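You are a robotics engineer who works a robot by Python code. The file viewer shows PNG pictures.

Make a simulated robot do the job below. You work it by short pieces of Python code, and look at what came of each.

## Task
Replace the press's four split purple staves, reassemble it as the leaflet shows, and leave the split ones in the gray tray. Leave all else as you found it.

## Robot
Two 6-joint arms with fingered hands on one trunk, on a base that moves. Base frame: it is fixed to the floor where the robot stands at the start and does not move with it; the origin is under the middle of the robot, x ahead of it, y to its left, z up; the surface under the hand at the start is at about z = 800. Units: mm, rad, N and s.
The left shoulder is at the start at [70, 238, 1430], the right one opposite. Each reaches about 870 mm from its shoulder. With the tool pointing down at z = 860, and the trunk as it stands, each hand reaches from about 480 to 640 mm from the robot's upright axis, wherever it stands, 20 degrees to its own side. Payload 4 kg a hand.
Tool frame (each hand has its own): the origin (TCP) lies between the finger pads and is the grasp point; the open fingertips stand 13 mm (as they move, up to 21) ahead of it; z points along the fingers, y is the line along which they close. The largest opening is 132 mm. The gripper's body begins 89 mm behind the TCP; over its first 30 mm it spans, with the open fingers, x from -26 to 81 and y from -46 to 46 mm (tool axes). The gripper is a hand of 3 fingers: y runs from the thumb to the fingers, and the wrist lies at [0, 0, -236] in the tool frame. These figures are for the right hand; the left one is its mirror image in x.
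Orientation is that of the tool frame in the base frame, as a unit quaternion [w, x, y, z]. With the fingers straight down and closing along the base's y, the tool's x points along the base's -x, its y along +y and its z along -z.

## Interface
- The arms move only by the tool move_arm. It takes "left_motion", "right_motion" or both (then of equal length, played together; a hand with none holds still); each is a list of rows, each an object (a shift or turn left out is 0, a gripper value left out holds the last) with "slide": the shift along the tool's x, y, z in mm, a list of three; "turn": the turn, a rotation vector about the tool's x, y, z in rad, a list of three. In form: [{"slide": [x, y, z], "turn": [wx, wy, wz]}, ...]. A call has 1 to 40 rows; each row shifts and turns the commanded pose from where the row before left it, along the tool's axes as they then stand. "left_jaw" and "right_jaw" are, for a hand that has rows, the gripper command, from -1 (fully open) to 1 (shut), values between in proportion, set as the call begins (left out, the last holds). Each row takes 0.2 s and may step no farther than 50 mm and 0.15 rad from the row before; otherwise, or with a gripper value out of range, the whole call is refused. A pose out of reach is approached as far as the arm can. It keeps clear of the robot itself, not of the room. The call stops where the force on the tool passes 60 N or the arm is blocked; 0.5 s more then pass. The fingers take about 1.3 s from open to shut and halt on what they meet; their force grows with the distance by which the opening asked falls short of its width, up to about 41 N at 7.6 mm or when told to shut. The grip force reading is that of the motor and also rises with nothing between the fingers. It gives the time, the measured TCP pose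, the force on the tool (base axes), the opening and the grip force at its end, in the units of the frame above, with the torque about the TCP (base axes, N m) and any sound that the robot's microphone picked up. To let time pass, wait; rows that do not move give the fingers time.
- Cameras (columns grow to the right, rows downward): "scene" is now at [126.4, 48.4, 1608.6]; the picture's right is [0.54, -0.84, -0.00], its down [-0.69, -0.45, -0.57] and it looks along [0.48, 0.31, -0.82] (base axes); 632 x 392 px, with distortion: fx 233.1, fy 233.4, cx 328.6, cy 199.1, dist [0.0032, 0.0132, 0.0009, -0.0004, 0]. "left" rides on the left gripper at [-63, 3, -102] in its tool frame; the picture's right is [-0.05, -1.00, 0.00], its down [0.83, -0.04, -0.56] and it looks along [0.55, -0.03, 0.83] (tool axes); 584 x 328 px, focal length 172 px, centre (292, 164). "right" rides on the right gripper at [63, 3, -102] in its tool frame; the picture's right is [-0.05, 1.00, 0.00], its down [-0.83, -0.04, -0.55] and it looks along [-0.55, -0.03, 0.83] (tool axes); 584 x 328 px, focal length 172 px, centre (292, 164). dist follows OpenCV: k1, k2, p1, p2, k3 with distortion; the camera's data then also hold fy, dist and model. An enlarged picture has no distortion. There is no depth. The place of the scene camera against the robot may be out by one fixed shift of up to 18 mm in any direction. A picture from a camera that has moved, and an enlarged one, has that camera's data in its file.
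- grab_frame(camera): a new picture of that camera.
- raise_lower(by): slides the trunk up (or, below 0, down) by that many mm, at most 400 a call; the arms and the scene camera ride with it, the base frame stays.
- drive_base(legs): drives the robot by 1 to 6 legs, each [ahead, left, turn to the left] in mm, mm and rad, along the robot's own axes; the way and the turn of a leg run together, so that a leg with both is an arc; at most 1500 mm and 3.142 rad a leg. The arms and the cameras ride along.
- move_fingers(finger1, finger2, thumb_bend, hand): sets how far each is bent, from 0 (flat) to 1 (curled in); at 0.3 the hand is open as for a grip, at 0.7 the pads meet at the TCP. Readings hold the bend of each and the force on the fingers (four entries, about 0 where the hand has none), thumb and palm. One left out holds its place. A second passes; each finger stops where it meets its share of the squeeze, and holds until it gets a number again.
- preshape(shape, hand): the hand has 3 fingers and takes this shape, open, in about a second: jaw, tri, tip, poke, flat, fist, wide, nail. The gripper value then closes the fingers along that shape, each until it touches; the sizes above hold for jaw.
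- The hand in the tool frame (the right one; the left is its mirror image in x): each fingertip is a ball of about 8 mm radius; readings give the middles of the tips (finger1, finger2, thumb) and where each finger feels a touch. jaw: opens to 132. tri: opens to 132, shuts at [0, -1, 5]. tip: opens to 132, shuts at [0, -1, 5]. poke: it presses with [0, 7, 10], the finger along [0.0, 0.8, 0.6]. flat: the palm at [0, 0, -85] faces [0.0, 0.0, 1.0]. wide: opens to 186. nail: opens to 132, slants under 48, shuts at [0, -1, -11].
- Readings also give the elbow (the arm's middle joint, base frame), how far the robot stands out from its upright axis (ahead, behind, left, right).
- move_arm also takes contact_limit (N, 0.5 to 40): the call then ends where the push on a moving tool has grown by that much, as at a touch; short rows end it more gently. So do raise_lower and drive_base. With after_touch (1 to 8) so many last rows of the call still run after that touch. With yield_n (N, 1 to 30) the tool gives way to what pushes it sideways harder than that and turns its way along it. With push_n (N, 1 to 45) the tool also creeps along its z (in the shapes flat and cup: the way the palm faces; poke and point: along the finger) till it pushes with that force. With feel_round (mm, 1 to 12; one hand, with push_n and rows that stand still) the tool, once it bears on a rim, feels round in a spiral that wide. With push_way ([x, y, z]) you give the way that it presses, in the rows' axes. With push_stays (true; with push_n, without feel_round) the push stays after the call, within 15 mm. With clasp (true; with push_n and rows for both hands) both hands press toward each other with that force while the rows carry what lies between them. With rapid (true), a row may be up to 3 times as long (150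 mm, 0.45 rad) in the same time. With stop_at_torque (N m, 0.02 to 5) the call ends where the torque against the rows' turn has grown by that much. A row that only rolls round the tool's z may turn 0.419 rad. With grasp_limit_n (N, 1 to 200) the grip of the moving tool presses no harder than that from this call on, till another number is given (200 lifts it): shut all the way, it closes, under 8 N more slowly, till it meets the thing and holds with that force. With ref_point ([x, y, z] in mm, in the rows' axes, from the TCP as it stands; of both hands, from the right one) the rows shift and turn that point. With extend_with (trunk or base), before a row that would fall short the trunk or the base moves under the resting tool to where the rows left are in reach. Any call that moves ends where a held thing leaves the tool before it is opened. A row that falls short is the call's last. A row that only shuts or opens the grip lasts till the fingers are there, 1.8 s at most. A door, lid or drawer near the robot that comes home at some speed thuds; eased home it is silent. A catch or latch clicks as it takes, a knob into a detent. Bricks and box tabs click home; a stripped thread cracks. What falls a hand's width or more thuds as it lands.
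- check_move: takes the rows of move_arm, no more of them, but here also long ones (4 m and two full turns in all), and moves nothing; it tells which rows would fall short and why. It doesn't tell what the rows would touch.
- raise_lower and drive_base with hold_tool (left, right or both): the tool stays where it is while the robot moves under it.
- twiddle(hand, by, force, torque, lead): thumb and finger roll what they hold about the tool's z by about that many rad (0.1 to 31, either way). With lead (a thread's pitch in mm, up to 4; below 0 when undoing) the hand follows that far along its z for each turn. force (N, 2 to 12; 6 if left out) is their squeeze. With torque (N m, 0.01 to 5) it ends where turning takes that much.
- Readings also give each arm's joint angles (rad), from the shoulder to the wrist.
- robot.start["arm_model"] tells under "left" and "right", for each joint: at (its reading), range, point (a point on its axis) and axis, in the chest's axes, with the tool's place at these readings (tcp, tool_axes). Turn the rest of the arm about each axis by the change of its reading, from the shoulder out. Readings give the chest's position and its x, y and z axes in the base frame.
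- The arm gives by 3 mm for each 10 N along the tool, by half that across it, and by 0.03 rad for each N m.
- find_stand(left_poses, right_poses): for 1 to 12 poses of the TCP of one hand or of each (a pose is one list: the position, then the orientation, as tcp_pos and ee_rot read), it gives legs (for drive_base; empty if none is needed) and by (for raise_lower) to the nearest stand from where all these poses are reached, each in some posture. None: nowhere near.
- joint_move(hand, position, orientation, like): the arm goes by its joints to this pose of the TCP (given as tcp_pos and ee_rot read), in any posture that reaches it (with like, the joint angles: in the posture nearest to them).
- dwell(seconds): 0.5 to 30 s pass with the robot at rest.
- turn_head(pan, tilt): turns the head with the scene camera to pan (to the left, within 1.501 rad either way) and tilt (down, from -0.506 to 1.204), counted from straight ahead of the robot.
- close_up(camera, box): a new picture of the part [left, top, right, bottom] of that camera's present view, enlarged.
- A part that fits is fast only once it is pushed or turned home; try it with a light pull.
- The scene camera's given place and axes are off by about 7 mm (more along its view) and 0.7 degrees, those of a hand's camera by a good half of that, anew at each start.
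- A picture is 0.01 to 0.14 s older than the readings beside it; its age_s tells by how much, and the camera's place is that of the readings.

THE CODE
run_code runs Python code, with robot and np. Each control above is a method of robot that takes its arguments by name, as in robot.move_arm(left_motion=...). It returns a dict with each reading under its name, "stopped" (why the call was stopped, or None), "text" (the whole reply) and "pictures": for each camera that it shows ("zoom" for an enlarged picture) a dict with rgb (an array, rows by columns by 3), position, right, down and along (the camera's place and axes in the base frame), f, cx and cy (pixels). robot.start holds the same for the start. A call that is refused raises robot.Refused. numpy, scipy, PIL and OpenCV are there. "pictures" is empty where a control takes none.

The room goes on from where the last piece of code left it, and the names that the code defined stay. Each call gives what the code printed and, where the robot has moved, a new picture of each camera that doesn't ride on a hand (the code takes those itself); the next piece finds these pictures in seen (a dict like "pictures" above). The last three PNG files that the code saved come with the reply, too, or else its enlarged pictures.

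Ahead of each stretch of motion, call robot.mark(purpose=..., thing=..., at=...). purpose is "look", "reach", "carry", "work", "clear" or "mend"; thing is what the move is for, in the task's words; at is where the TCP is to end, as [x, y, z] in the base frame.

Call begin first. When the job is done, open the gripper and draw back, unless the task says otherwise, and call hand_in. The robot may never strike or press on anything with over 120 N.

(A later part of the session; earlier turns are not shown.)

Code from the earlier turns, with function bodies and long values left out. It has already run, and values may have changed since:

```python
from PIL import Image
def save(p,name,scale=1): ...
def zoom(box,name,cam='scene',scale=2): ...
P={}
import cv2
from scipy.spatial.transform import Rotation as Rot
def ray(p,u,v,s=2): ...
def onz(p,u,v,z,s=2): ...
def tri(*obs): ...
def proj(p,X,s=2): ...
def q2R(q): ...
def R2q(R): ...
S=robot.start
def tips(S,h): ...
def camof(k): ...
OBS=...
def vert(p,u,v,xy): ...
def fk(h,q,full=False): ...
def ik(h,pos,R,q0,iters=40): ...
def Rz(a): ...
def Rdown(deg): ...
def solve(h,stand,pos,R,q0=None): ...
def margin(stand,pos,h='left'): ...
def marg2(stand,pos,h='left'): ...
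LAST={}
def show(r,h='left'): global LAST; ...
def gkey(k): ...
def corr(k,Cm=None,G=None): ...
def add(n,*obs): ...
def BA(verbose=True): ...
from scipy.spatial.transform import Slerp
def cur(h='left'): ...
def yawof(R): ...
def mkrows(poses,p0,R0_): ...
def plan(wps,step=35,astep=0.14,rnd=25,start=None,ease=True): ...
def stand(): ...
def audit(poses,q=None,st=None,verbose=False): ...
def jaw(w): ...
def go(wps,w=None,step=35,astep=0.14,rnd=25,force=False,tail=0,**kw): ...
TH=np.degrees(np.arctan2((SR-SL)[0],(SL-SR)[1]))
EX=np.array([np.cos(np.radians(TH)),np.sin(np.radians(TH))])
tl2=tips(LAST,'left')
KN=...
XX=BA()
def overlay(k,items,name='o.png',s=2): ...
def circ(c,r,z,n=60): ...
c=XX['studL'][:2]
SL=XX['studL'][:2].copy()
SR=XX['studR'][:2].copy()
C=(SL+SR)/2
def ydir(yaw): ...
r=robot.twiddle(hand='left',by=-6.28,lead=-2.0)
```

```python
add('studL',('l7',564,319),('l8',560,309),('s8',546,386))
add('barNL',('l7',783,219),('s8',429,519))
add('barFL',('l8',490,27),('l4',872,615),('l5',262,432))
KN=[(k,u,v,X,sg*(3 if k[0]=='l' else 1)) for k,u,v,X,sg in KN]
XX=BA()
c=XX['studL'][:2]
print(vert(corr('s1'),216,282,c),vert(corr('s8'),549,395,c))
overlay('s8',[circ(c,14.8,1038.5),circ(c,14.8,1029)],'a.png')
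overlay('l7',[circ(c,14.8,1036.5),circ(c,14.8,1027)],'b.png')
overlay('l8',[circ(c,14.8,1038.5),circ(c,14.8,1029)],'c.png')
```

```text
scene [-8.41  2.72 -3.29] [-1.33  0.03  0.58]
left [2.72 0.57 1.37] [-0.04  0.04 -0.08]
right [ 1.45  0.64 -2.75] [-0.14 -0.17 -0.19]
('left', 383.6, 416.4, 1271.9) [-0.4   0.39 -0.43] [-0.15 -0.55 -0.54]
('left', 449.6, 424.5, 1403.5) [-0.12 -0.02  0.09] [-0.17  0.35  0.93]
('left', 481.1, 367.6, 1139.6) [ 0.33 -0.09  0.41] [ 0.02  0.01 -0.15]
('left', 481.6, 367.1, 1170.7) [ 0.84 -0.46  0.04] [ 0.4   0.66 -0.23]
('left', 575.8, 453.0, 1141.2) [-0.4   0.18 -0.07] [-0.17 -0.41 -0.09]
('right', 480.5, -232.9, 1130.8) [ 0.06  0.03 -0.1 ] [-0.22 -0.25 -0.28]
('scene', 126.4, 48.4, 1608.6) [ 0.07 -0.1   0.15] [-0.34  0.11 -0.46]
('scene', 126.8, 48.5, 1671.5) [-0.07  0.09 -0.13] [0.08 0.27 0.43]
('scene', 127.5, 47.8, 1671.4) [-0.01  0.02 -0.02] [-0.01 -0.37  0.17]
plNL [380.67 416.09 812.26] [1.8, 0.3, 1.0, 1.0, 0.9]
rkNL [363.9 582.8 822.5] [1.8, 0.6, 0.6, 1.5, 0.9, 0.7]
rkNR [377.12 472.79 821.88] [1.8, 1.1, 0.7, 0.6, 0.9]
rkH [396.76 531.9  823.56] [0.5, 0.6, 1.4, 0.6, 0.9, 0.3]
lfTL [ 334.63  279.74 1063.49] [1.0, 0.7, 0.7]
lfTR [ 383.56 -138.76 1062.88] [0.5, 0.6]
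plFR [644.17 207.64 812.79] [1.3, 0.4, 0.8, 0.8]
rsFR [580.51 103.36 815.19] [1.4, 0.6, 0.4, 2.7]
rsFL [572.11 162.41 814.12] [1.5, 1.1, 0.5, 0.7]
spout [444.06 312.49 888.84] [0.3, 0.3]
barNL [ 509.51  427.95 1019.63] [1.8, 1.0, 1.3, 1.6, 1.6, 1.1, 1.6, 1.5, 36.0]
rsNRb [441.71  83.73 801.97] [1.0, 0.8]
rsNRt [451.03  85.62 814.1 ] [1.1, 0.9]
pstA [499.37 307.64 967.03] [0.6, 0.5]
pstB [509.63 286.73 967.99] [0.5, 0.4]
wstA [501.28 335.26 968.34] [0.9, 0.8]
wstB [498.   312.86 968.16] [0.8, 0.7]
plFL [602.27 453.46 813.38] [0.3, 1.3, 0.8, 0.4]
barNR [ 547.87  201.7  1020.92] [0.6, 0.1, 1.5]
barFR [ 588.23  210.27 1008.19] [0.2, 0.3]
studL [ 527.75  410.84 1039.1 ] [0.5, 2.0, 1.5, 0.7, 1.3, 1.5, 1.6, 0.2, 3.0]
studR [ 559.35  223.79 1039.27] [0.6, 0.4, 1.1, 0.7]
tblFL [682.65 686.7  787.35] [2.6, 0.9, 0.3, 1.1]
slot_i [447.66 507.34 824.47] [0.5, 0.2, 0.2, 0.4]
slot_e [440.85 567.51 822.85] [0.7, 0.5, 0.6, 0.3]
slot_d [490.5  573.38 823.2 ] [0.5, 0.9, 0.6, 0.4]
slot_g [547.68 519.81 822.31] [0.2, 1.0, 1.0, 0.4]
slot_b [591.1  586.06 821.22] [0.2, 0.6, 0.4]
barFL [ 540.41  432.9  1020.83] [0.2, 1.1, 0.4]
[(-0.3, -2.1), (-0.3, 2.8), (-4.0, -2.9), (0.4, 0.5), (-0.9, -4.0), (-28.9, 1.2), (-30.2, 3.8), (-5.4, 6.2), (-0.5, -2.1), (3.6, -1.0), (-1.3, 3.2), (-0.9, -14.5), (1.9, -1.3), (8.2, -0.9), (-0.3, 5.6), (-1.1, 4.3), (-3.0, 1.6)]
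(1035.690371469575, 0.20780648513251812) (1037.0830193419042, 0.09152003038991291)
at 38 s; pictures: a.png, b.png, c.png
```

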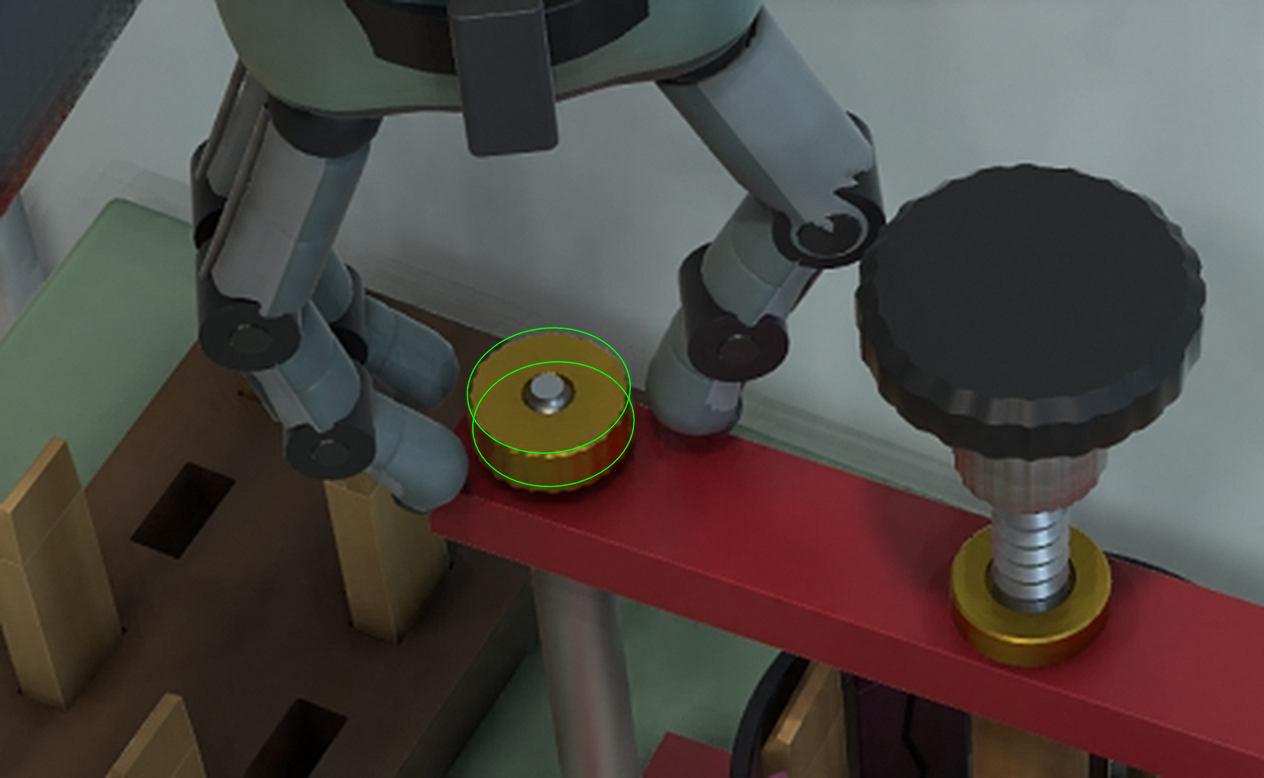

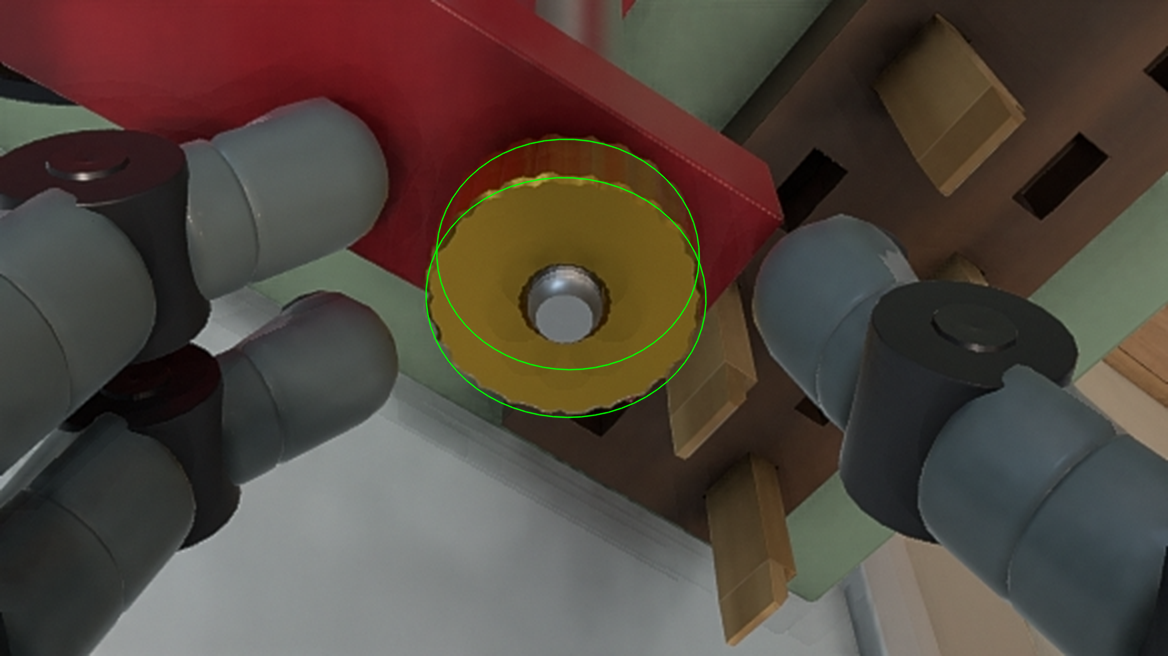

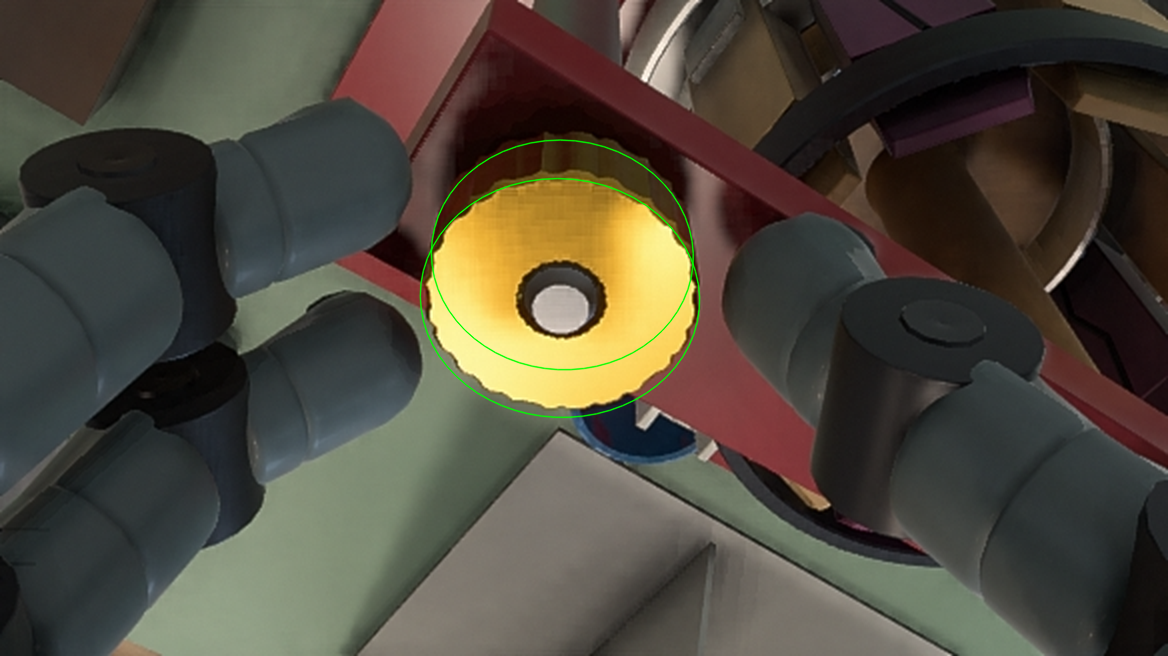

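```python
OBS['barNL']=[o for o in OBS['barNL'] if o[0]!='s8']
robot.mark(purpose='work',thing='left crossbar nut',at=[*map(float,SL),1045])
r=robot.twiddle(hand='left',by=-18.85,lead=-1.4); show(r); print(r['left_fingertips'])
P['l9']=zoom([220,110,360,210],'b.png',cam='left')
P['s9']=zoom([285,150,335,190],'c.png')
```

```text
t 108.3 stop None | tcp [528.1, 410.2, 1042.5] yaw 59.2 z [-0.014, -0.015, -1.0] F [-0.1, 0.9, -0.8] T [-0.03, 0.0, 0.0] w 31.6 ff 0.1 q [0.419, 0.435, 0.0, 1.353, 0.417, -1.801, 2.512] chest [4.0, 0.2, 1492.2]
    ['fingers rolled: -16.057', 'strokes: 6']
[[-12.1, 23.7, 5.2], [13.2, 22.4, 4.6], [0.3, -25.1, 4.0]]
at 108 s; pictures: scene, b.png, c.png
```

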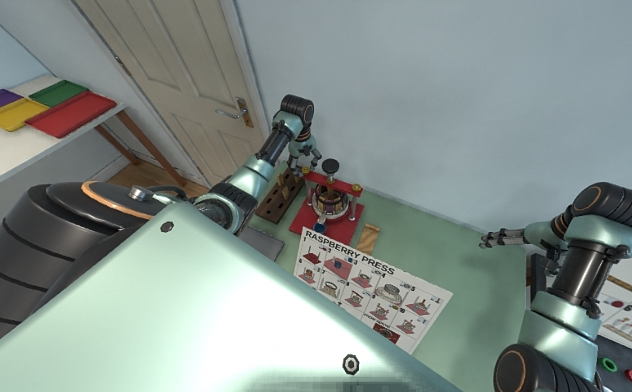

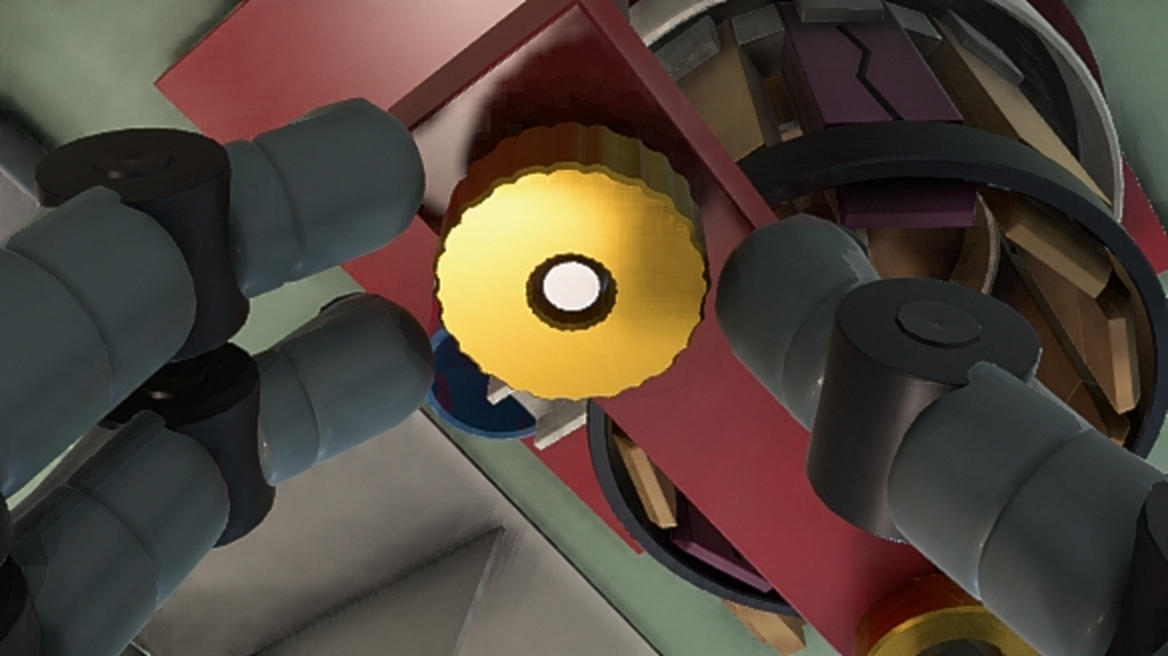

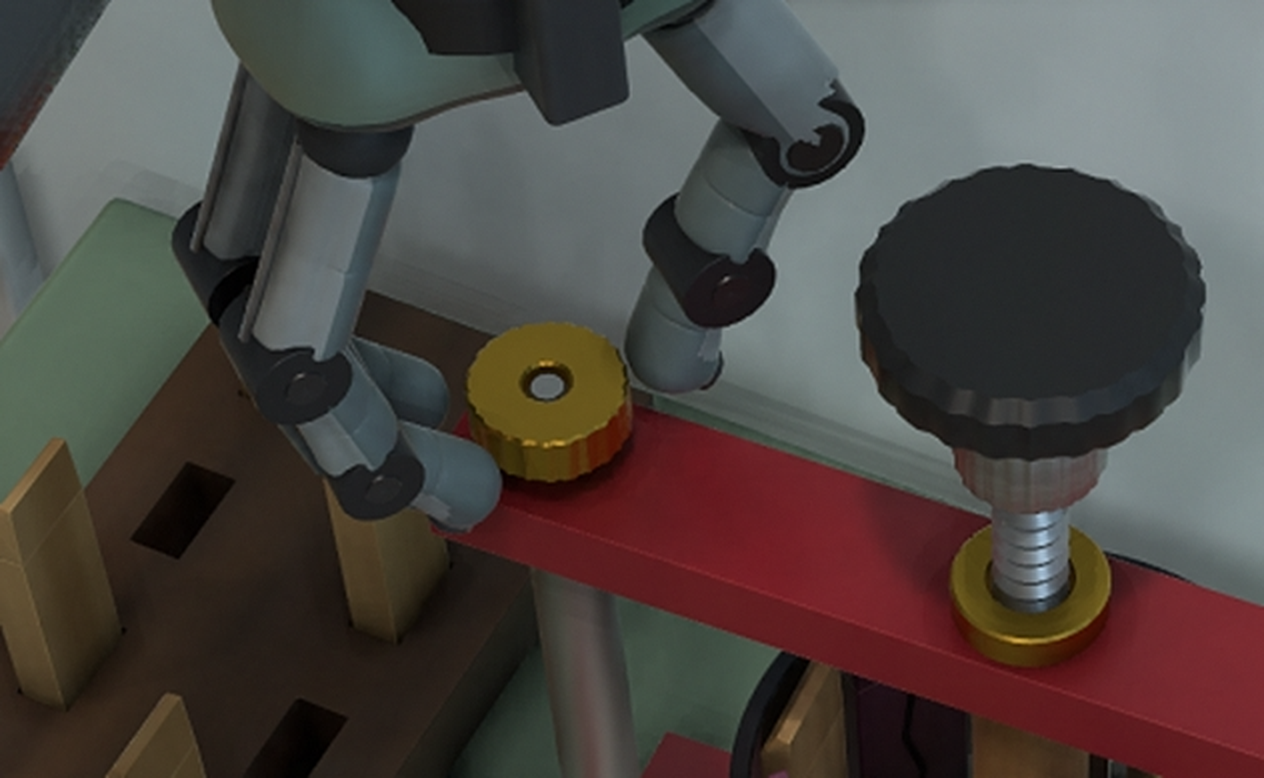

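```python
print(vert(corr('s9'),548,384,XX['studL'][:2]))
print({k:v for k,v in r.items() if not k.startswith(('left_','right_')) and k not in('text','pictures')})
r=robot.twiddle(hand='left',by=-12.57,lead=-1.25); show(r); print(r['left_fingertips'])
P['l9']=zoom([220,110,360,210],'b.png',cam='left')
P['s9']=zoom([285,150,335,190],'c.png')
```

```text
(1040.0645646382518, 0.029830344221464265)
{'stopped': None, 'clock': 108.3, 'trunk travel left (down, up)': [-938.0, 2.0], 'robot x, y, heading': [1.4, 4.8, -0.0], 'stands out': [591.0, 235.0, 495.0, 323.0], 'chest position': [4.0, 0.2, 1492.2], 'chest axes': [[1.0, 0.0, -0.0028], [0.0, 1.0, -0.0006], [0.0028, 0.0006, 1.0]], 'head pan, tilt': [0.572, 0.967], 'fingers rolled': -16.057, 'strokes': 6}
t 137.9 stop it has come off its thread and is still held | tcp [528.2, 411.5, 1048.6] yaw 58.9 z [-0.01, -0.019, -1.0] F [0.0, 0.1, -0.6] T [-0.04, 0.02, -0.03] w 18.9 ff 8.5 q [0.424, 0.443, 0.0, 1.363, 0.431, -1.812, 2.513] chest [4.2, 0.3, 1492.2]
    ['fingers rolled: -6.283', 'strokes: 3', 'stopped: it has come off its thread and is still held']
[[-12.4, 17.2, 4.8], [11.9, 17.6, 6.3], [-0.4, -19.0, 4.9]]
at 138 s; pictures: scene, b.png, c.png
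```

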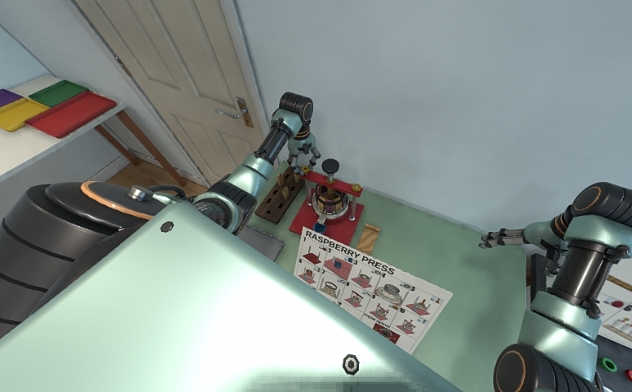

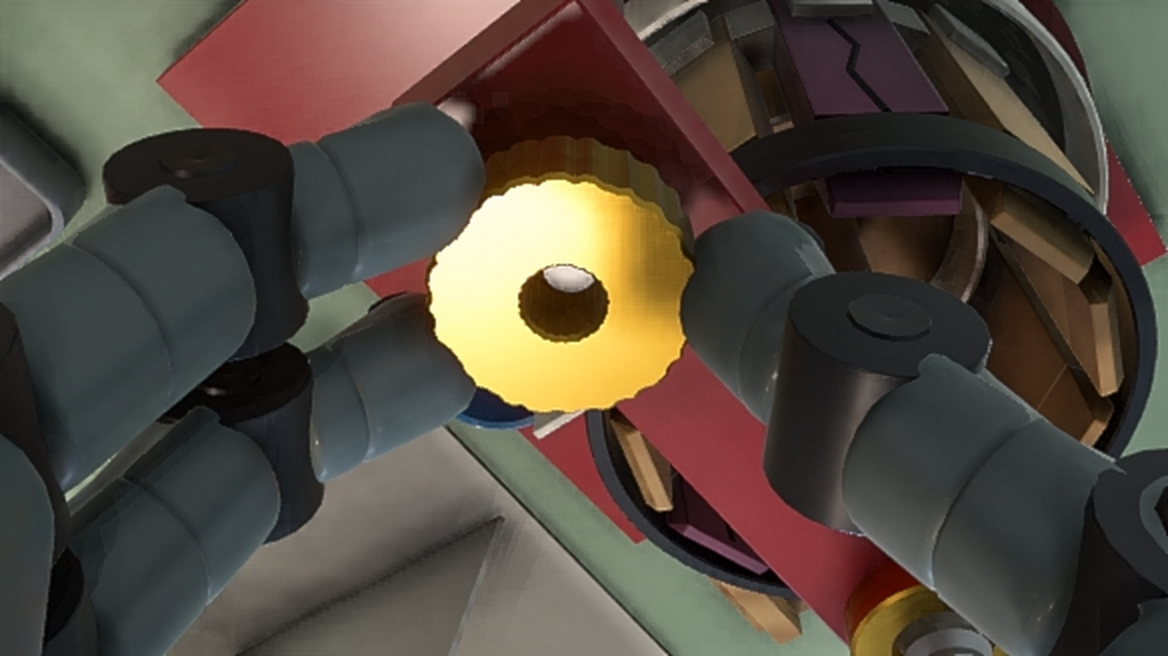

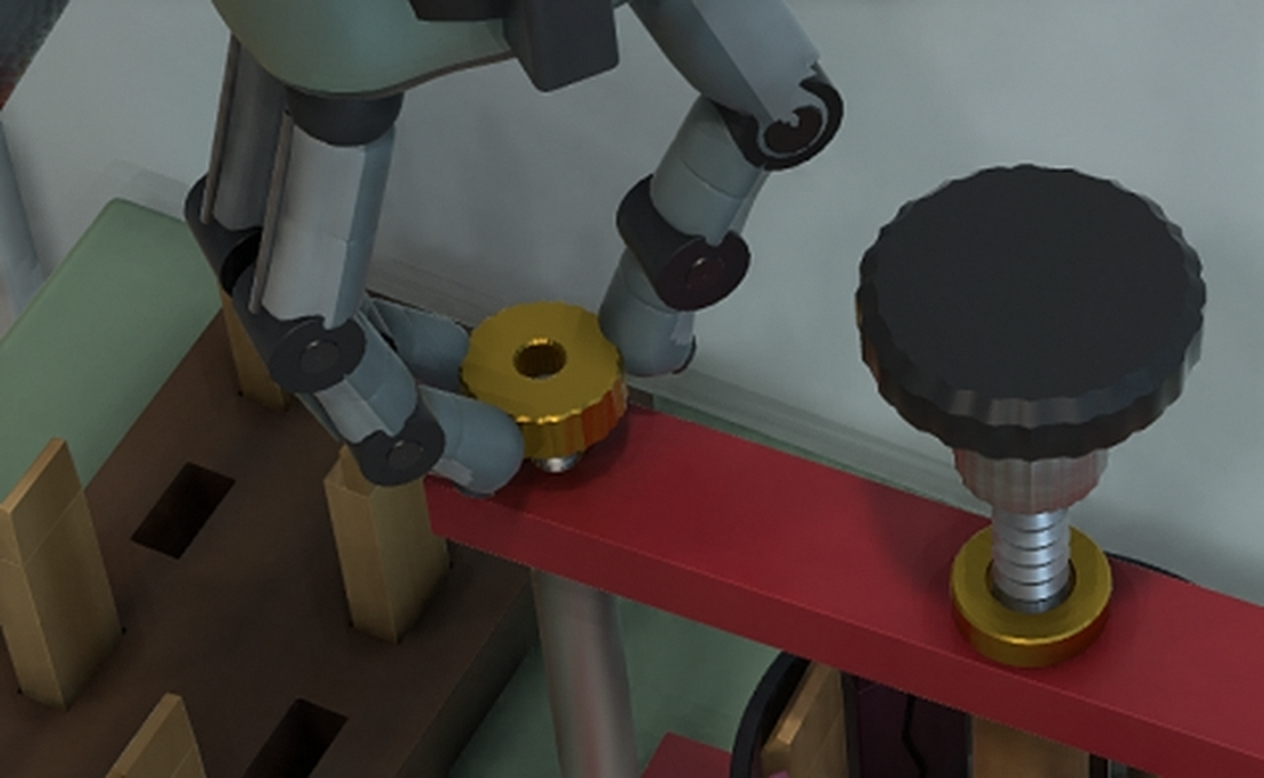

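```python
LFA=XX['lfTL'];LFB=XX['lfTR']
def segdist(a,b,c,d):
    A=a+(b-a)*np.linspace(0,1,40)[:,None];B=c+(d-c)*np.linspace(0,1,80)[:,None]
    return np.linalg.norm(A[:,None]-B[None],axis=2).min()
def audit(poses,q=None,st=None,verbose=False):
    st=st or stand(); q=np.array(LAST['left_joint angles']) if q is None else q
    Rb=Rz(np.radians(st[2])); c=np.array([st[0],st[1],st[3]]); Q=[];E=[];D=[]
    for p,R in poses:
        q,e=ik('left',Rb.T@(p-c),Rb.T@R,q); Q.append(q.copy());E.append(e)
        pts=fk('left',q,True)[2]@Rb.T+c
        D.append(min(segdist(pts[3],pts[4],LFA,LFB),segdist(pts[4],pts[5],LFA,LFB),segdist(pts[5],p,LFA,LFB)))
        if verbose: print(p,q,round(e,4),pts[3],round(D[-1]))
    Q=np.array(Q); print('audit: n',len(poses),'err %.4f'%max(E),'roll min %.2f'%Q[:,1].min(),'elbow min %.2f'%Q[:,3].min(),'pitch min %.2f'%Q[:,5].min(),'q6 %.2f..%.2f'%(Q[:,6].min(),Q[:,6].max()),'leaflet %.0f'%min(D))
    return max(E)<2e-3 and np.abs(Q[:,6]).max()<2.98 and min(D)>70
audit([(np.array([490,205,826.]),Rdown(-140))],q=np.array([0.5,0,0,1.2,0,-1.5,-1]),verbose=True)
p0,Rc0=cur(); NUTL_OFF=(p0.copy(),Rc0.copy())
NPL=np.array([410.,390.])
robot.mark(purpose='carry',thing='left crossbar nut',at=[410,390,828])
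r=go([(p0+[0,0,22],Rc0),([470,425,1066],59),([425,405,960],59),([*NPL,842],59)],rnd=18)
P['l10']=zoom([200,90,380,230],'b.png',cam='left')
P['s10']=zoom([270,180,340,240],'c.png')
```

```text
[490. 205. 826.] [ 0.34 -0.06  0.    0.87 -0.06 -1.21 -0.83] 0.0 [ 205.49  218.14 1201.1 ] 51
audit: n 1 err 0.0000 roll min -0.06 elbow min 0.87 pitch min -1.21 q6 -0.83..-0.83 leaflet 51
audit: n 10 err 0.0001 roll min 0.34 elbow min 1.21 pitch min -1.86 q6 2.48..2.63 leaflet 107
t 140.3 stop None | tcp [410.4, 389.3, 843.7] yaw 58.9 z [-0.001, 0.002, -1.0] F [0.8, -0.1, -0.8] T [0.01, 0.01, 0.02] w 20.1 ff 40.7 q [0.049, 0.342, 0.0, 1.23, 0.354, -1.299, 2.482] chest [3.7, 1.7, 1492.8]
    ["left joints allow a turn about the tool's z of: [5.411, -0.524]"]
at 140 s; pictures: scene, b.png, c.png
```

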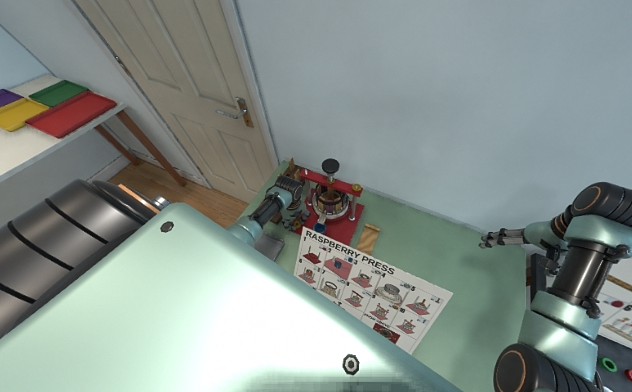

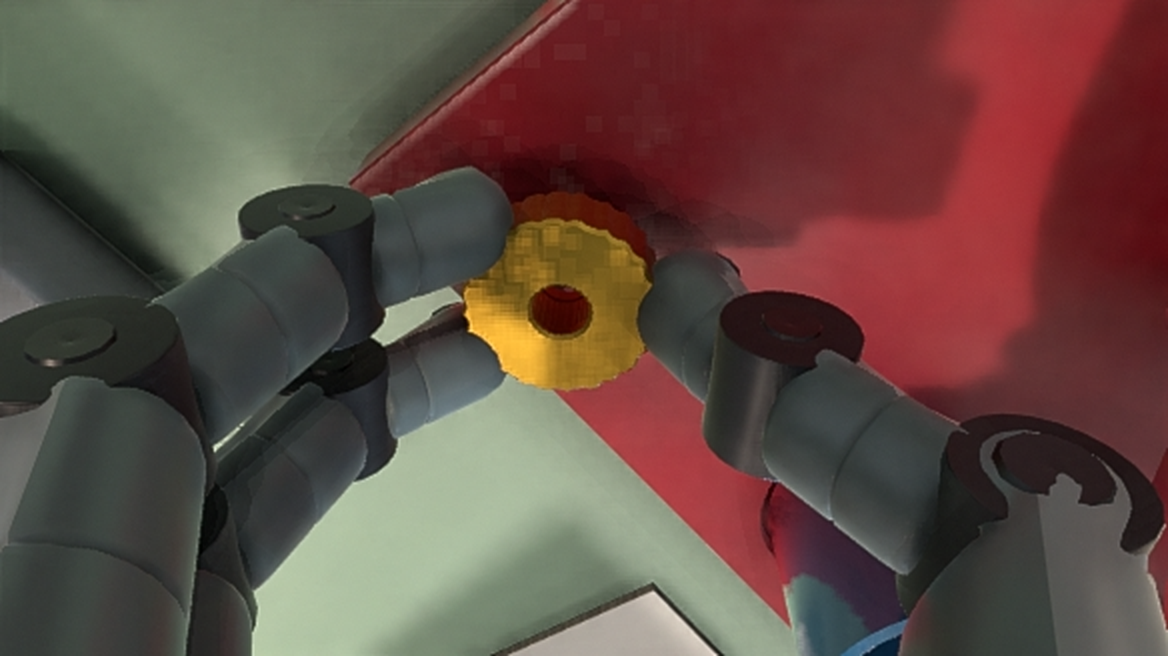

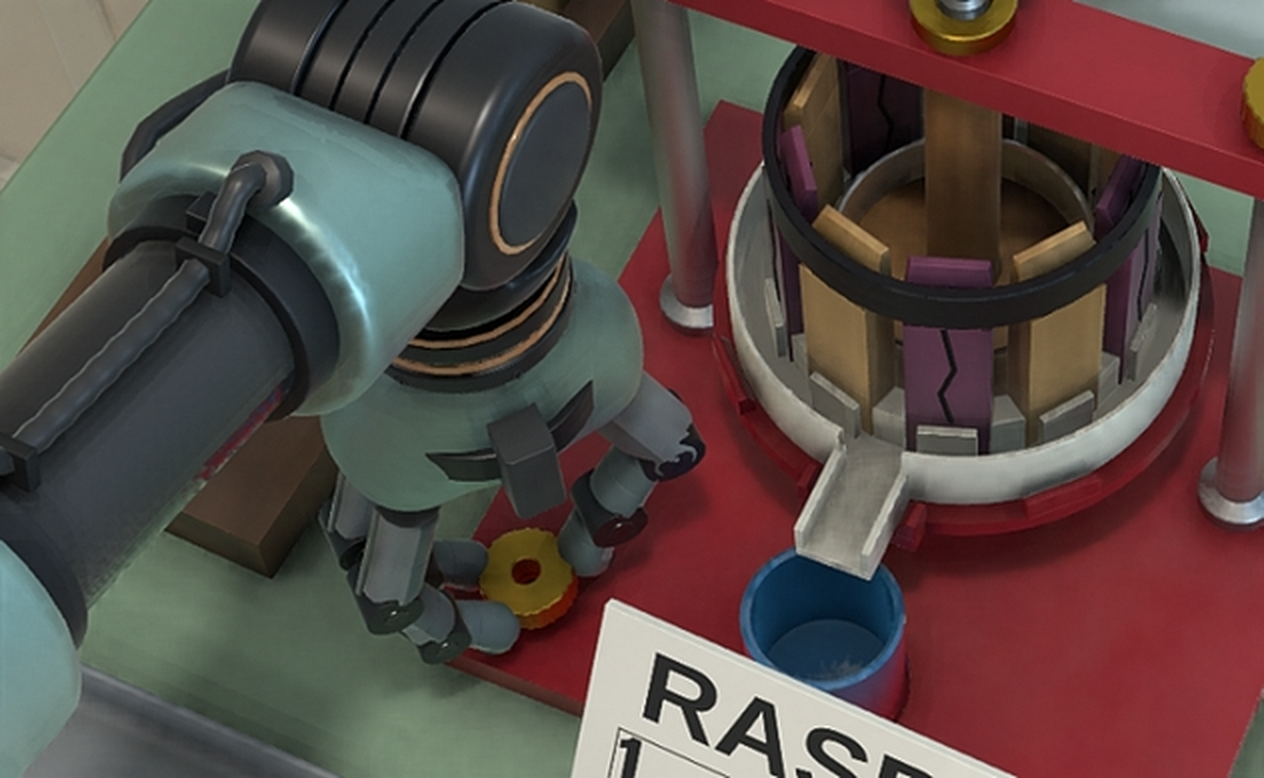

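```python
def down(mm,stepmm=3,**kw):
    p,R=cur(); n=max(1,int(np.ceil(abs(mm)/stepmm)))
    v=R.T@np.array([0,0,-mm/n])
    r=robot.move_arm(left_motion=[{'slide':[float(x) for x in v]}]*n,**kw); show(r); return r
r=down(22,2.5,contact_limit=2.5)
print(r['left_fingertips'],r['left_finger forces'],[k for k in r if 'touch' in k])
P['l10']=zoom([220,110,360,210],'b.png',cam='left')
P['s10']=zoom([280,200,320,230],'c.png')
```

```text
t 142.0 stop stopped in row 6 (left hand): the force on the tool changed by as much as was asked; the commanded pose now lies on the row's line, as far along as the tool got | tcp [411.0, 391.2, 832.3] yaw 58.9 z [-0.001, 0.002, -1.0] F [-0.6, 0.1, -1.0] T [-0.01, 0.01, 0.0] w 20.0 ff 41.6 q [0.068, 0.332, 0.0, 1.176, 0.347, -1.264, 2.468] chest [4.2, 2.1, 1492.7]
    ["left joints allow a turn about the tool's z of: [5.411, -0.524]", "stopped in row 6 (left hand): the force on the tool changed by as much as was asked; the commanded pose now lies on the row's line, as far along as the tool got"]
[[-12.4, 17.2, 4.8], [11.7, 16.6, 4.8], [-0.2, -18.3, 2.8]] [22.9, 23.1, 0.0, 0.0, 42.1, 0.1] ['left_touch']
at 142 s; pictures: scene, b.png, c.png
```

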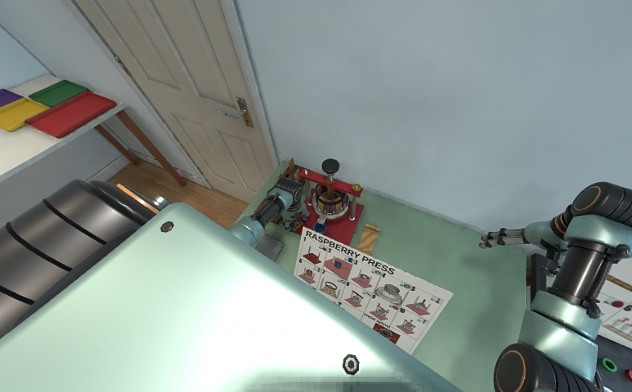

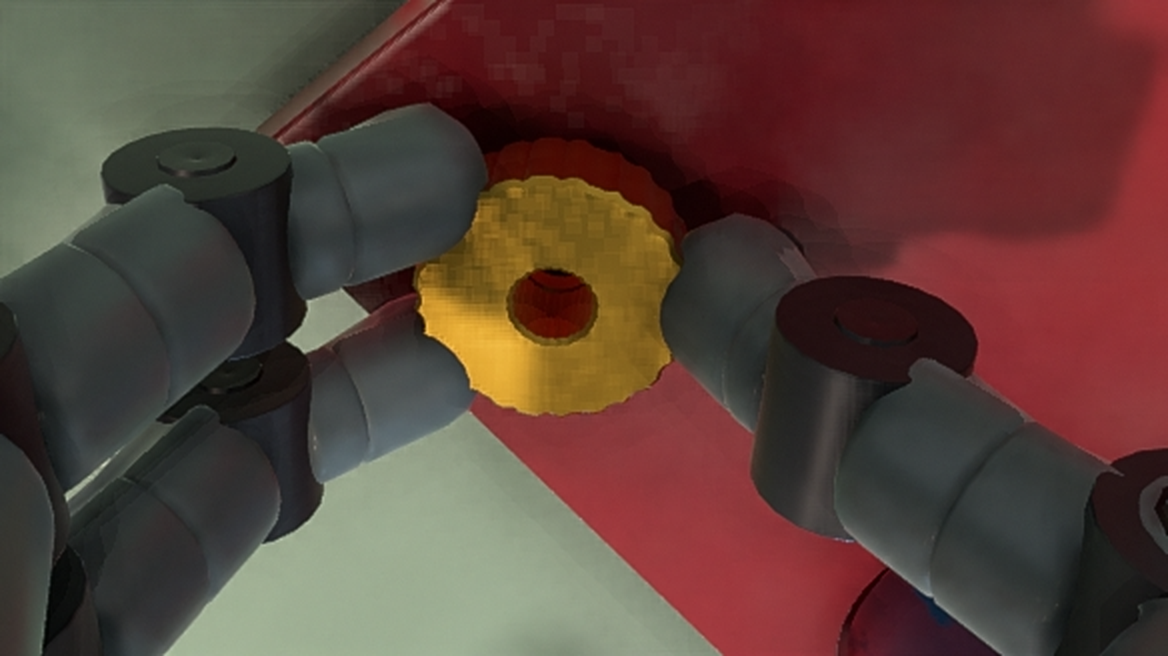

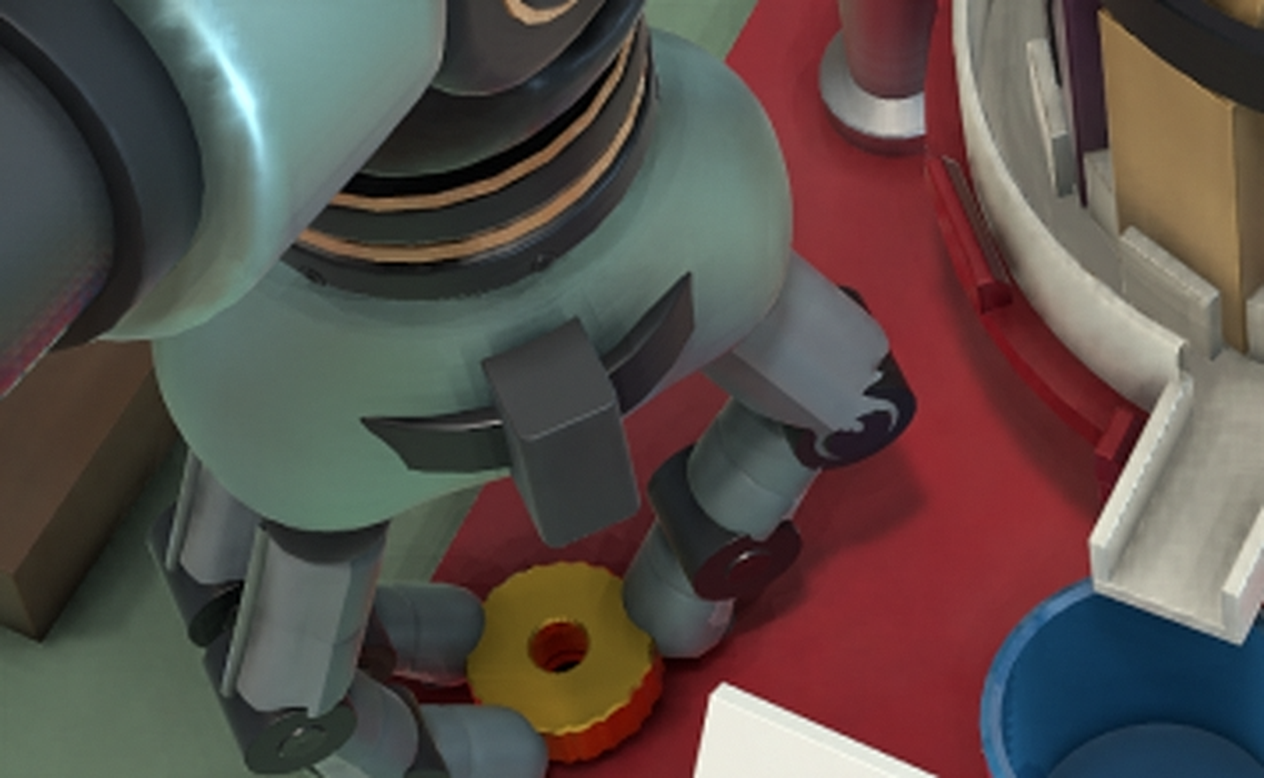

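```python
def Rt(yaw,tilt,dirdeg=0):
    a=np.radians(dirdeg); return Rot.from_rotvec(np.radians(tilt)*np.array([np.sin(a),-np.cos(a),0])).as_matrix()@Rdown(yaw)
NUTL_PARK=cur()
for x,y,z in [(440,320,1070),(440,320,1000),(450,250,1060),(500,215,1068),(545,320,1135),(650,330,1070)]:
    print((x,y,z),[(t,)+tuple(np.round((lambda s:(s[0][5],s[1]))(solve('left',stand(),[x,y,z],Rt(-90,t))),2)) for t in (0,10,20,30)])
```

```text
(440, 320, 1070) [(0, -2.01, 0.0), (10, -1.82, 0.0), (20, -1.59, 0.0), (30, -1.33, 0.0)]
(440, 320, 1000) [(0, -1.81, 0.0), (10, -1.63, 0.0), (20, -1.4, 0.0), (30, -1.15, 0.0)]
(450, 250, 1060) [(0, -2.01, 0.03), (10, -1.87, 0.0), (20, -1.67, 0.0), (30, -1.43, 0.0)]
(500, 215, 1068) [(0, -2.0, 0.0), (10, -1.86, 0.0), (20, -1.68, 0.0), (30, -1.46, 0.0)]
(545, 320, 1135) [(0, -2.01, 0.08), (10, -1.96, 0.0), (20, -1.79, 0.0), (30, -1.58, 0.0)]
(650, 330, 1070) [(0, -1.63, 0.0), (10, -1.59, 0.0), (20, -1.48, 0.0), (30, -1.32, 0.0)]
at 142 s; pictures: none, as the robot has not moved
```

```python
pT=np.array([526.1,410.2,1066.9]);RT=Rdown(-140)
for n,a,b in [('f1 distal',(247,271),(616,488)),('f1 middle',(30,405),(637,418)),('th distal',(845,371),(366,484)),('th middle',(1075,515),(310,435))]:
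    X,e=tri((corr('l6'),*a),(corr('s7'),*b)); print(n,RT.T@(X-pT),e)
def toolray(k,u,v,x,pose):
    o,d=ray(corr(k),u,v); p,R=pose; o=R.T@(o-p); d=R.T@d; return o+d*(x-o[0])/d[0]
pose0=(np.array(S['left_tcp_pos']),q2R(S['left_ee_rot']))
print('open: f1',toolray('lt1',322,212,-23,pose0),toolray('lt1',125,497,-24,pose0),'th',toolray('lt2',682,313,-11,pose0),toolray('lt2',770,592,-13,pose0))
print('nut: f1',toolray('l10',197,159,-23,NUTL_PARK),'th',toolray('l10',876,318,-11,NUTL_PARK))
P['l11']=robot.grab_frame(camera='left')['pictures']['left']; save(P['l11'],'a.png',2)
```

```text
f1 distal [-18.6   45.5  -14.07] [0.61, 0.61]
f1 middle [-18.41  53.7  -46.66] [0.07, 0.07]
th distal [ -6.48 -39.73 -14.8 ] [0.38, 0.38]
th middle [ -9.93 -54.45 -46.47] [0.5, 0.5]
open: f1 [-23.    64.47 -20.86] [-24.    53.07 -51.24] th [-11.   -71.14 -16.41] [-13.   -57.51 -47.11]
nut: f1 [-23.    29.78 -16.81] th [-11.   -27.58 -17.04]
at 142 s; pictures: a.png
```

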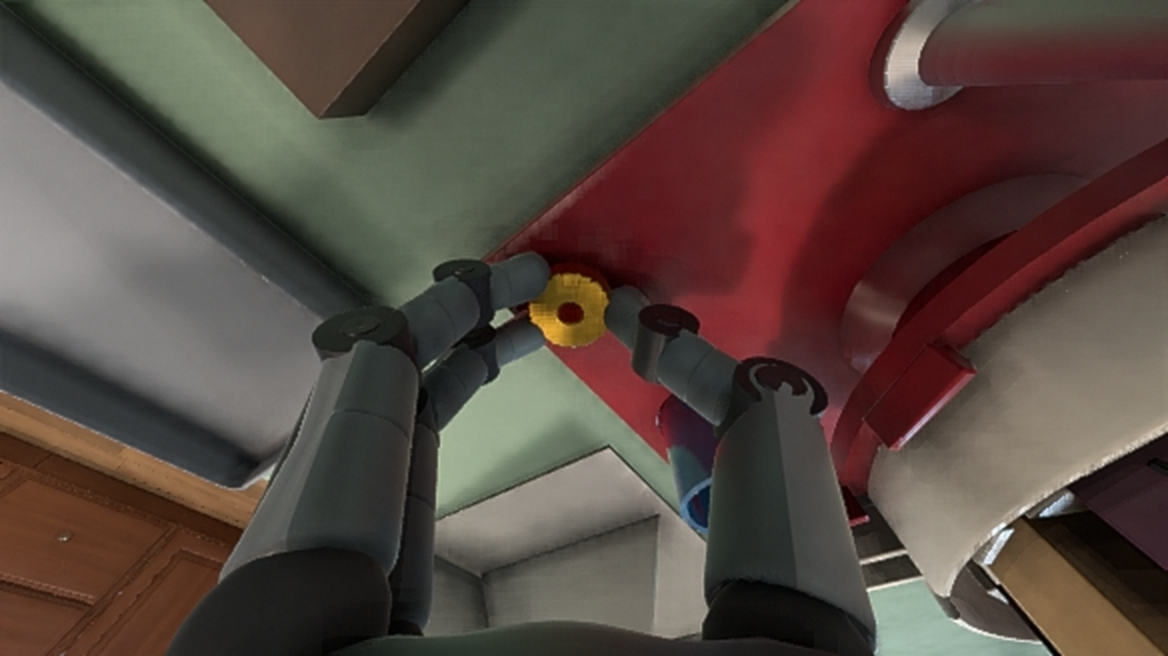

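```python
robot.mark(purpose='clear',thing='left crossbar nut',at=[411,391,831])
p0,Rc0=cur()
r=robot.move_arm(left_motion=[{'slide':[0,0,0.8]},{},{},{}],left_jaw=jaw(40),grasp_limit_n=10); show(r)
P['l12']=zoom([220,110,360,210],'a.png',cam='left')
robot.mark(purpose='reach',thing='right crossbar nut',at=[*map(float,SR),1036])
SL=XX['studL'][:2].copy();SR=XX['studR'][:2].copy();C=(SL+SR)/2
r=go([([411,391,875],59),([420,385,1000],Rt(20,4)),([432,310,1068],Rt(-45,11)),([465,215,1072],Rt(-100,11)),([*SR,1064],-120)],rnd=40,step=45)
P['l13']=zoom([170,70,410,230],'b.png',cam='left')
P['s13']=zoom([305,135,395,215],'c.png')
```

```text
t 143.8 stop None | tcp [410.8, 391.3, 830.9] yaw 58.9 z [-0.001, 0.002, -1.0] F [0.7, 0.8, 0.3] T [0.0, -0.02, 0.02] w 40.8 ff 0.1 q [0.068, 0.332, 0.0, 1.169, 0.347, -1.258, 2.466] chest [3.6, 1.6, 1492.8]
    ["left joints allow a turn about the tool's z of: [5.411, -0.524]"]
audit: n 25 err 0.0001 roll min -0.06 elbow min 1.25 pitch min -1.92 q6 -0.52..2.50 leaflet 101
t 149.8 stop None | tcp [559.4, 222.2, 1063.5] yaw -119.9 z [0.005, 0.003, -1.0] F [-0.1, -0.5, 0.3] T [0.01, 0.01, -0.02] w 40.8 ff 0.1 q [0.49, -0.04, 0.0, 1.428, -0.042, -1.909, -0.518] chest [4.5, -0.3, 1492.6]
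    ["left joints allow a turn about the tool's z of: [2.443, -3.491]"]
at 150 s; pictures: scene, a.png, b.png, c.png
```

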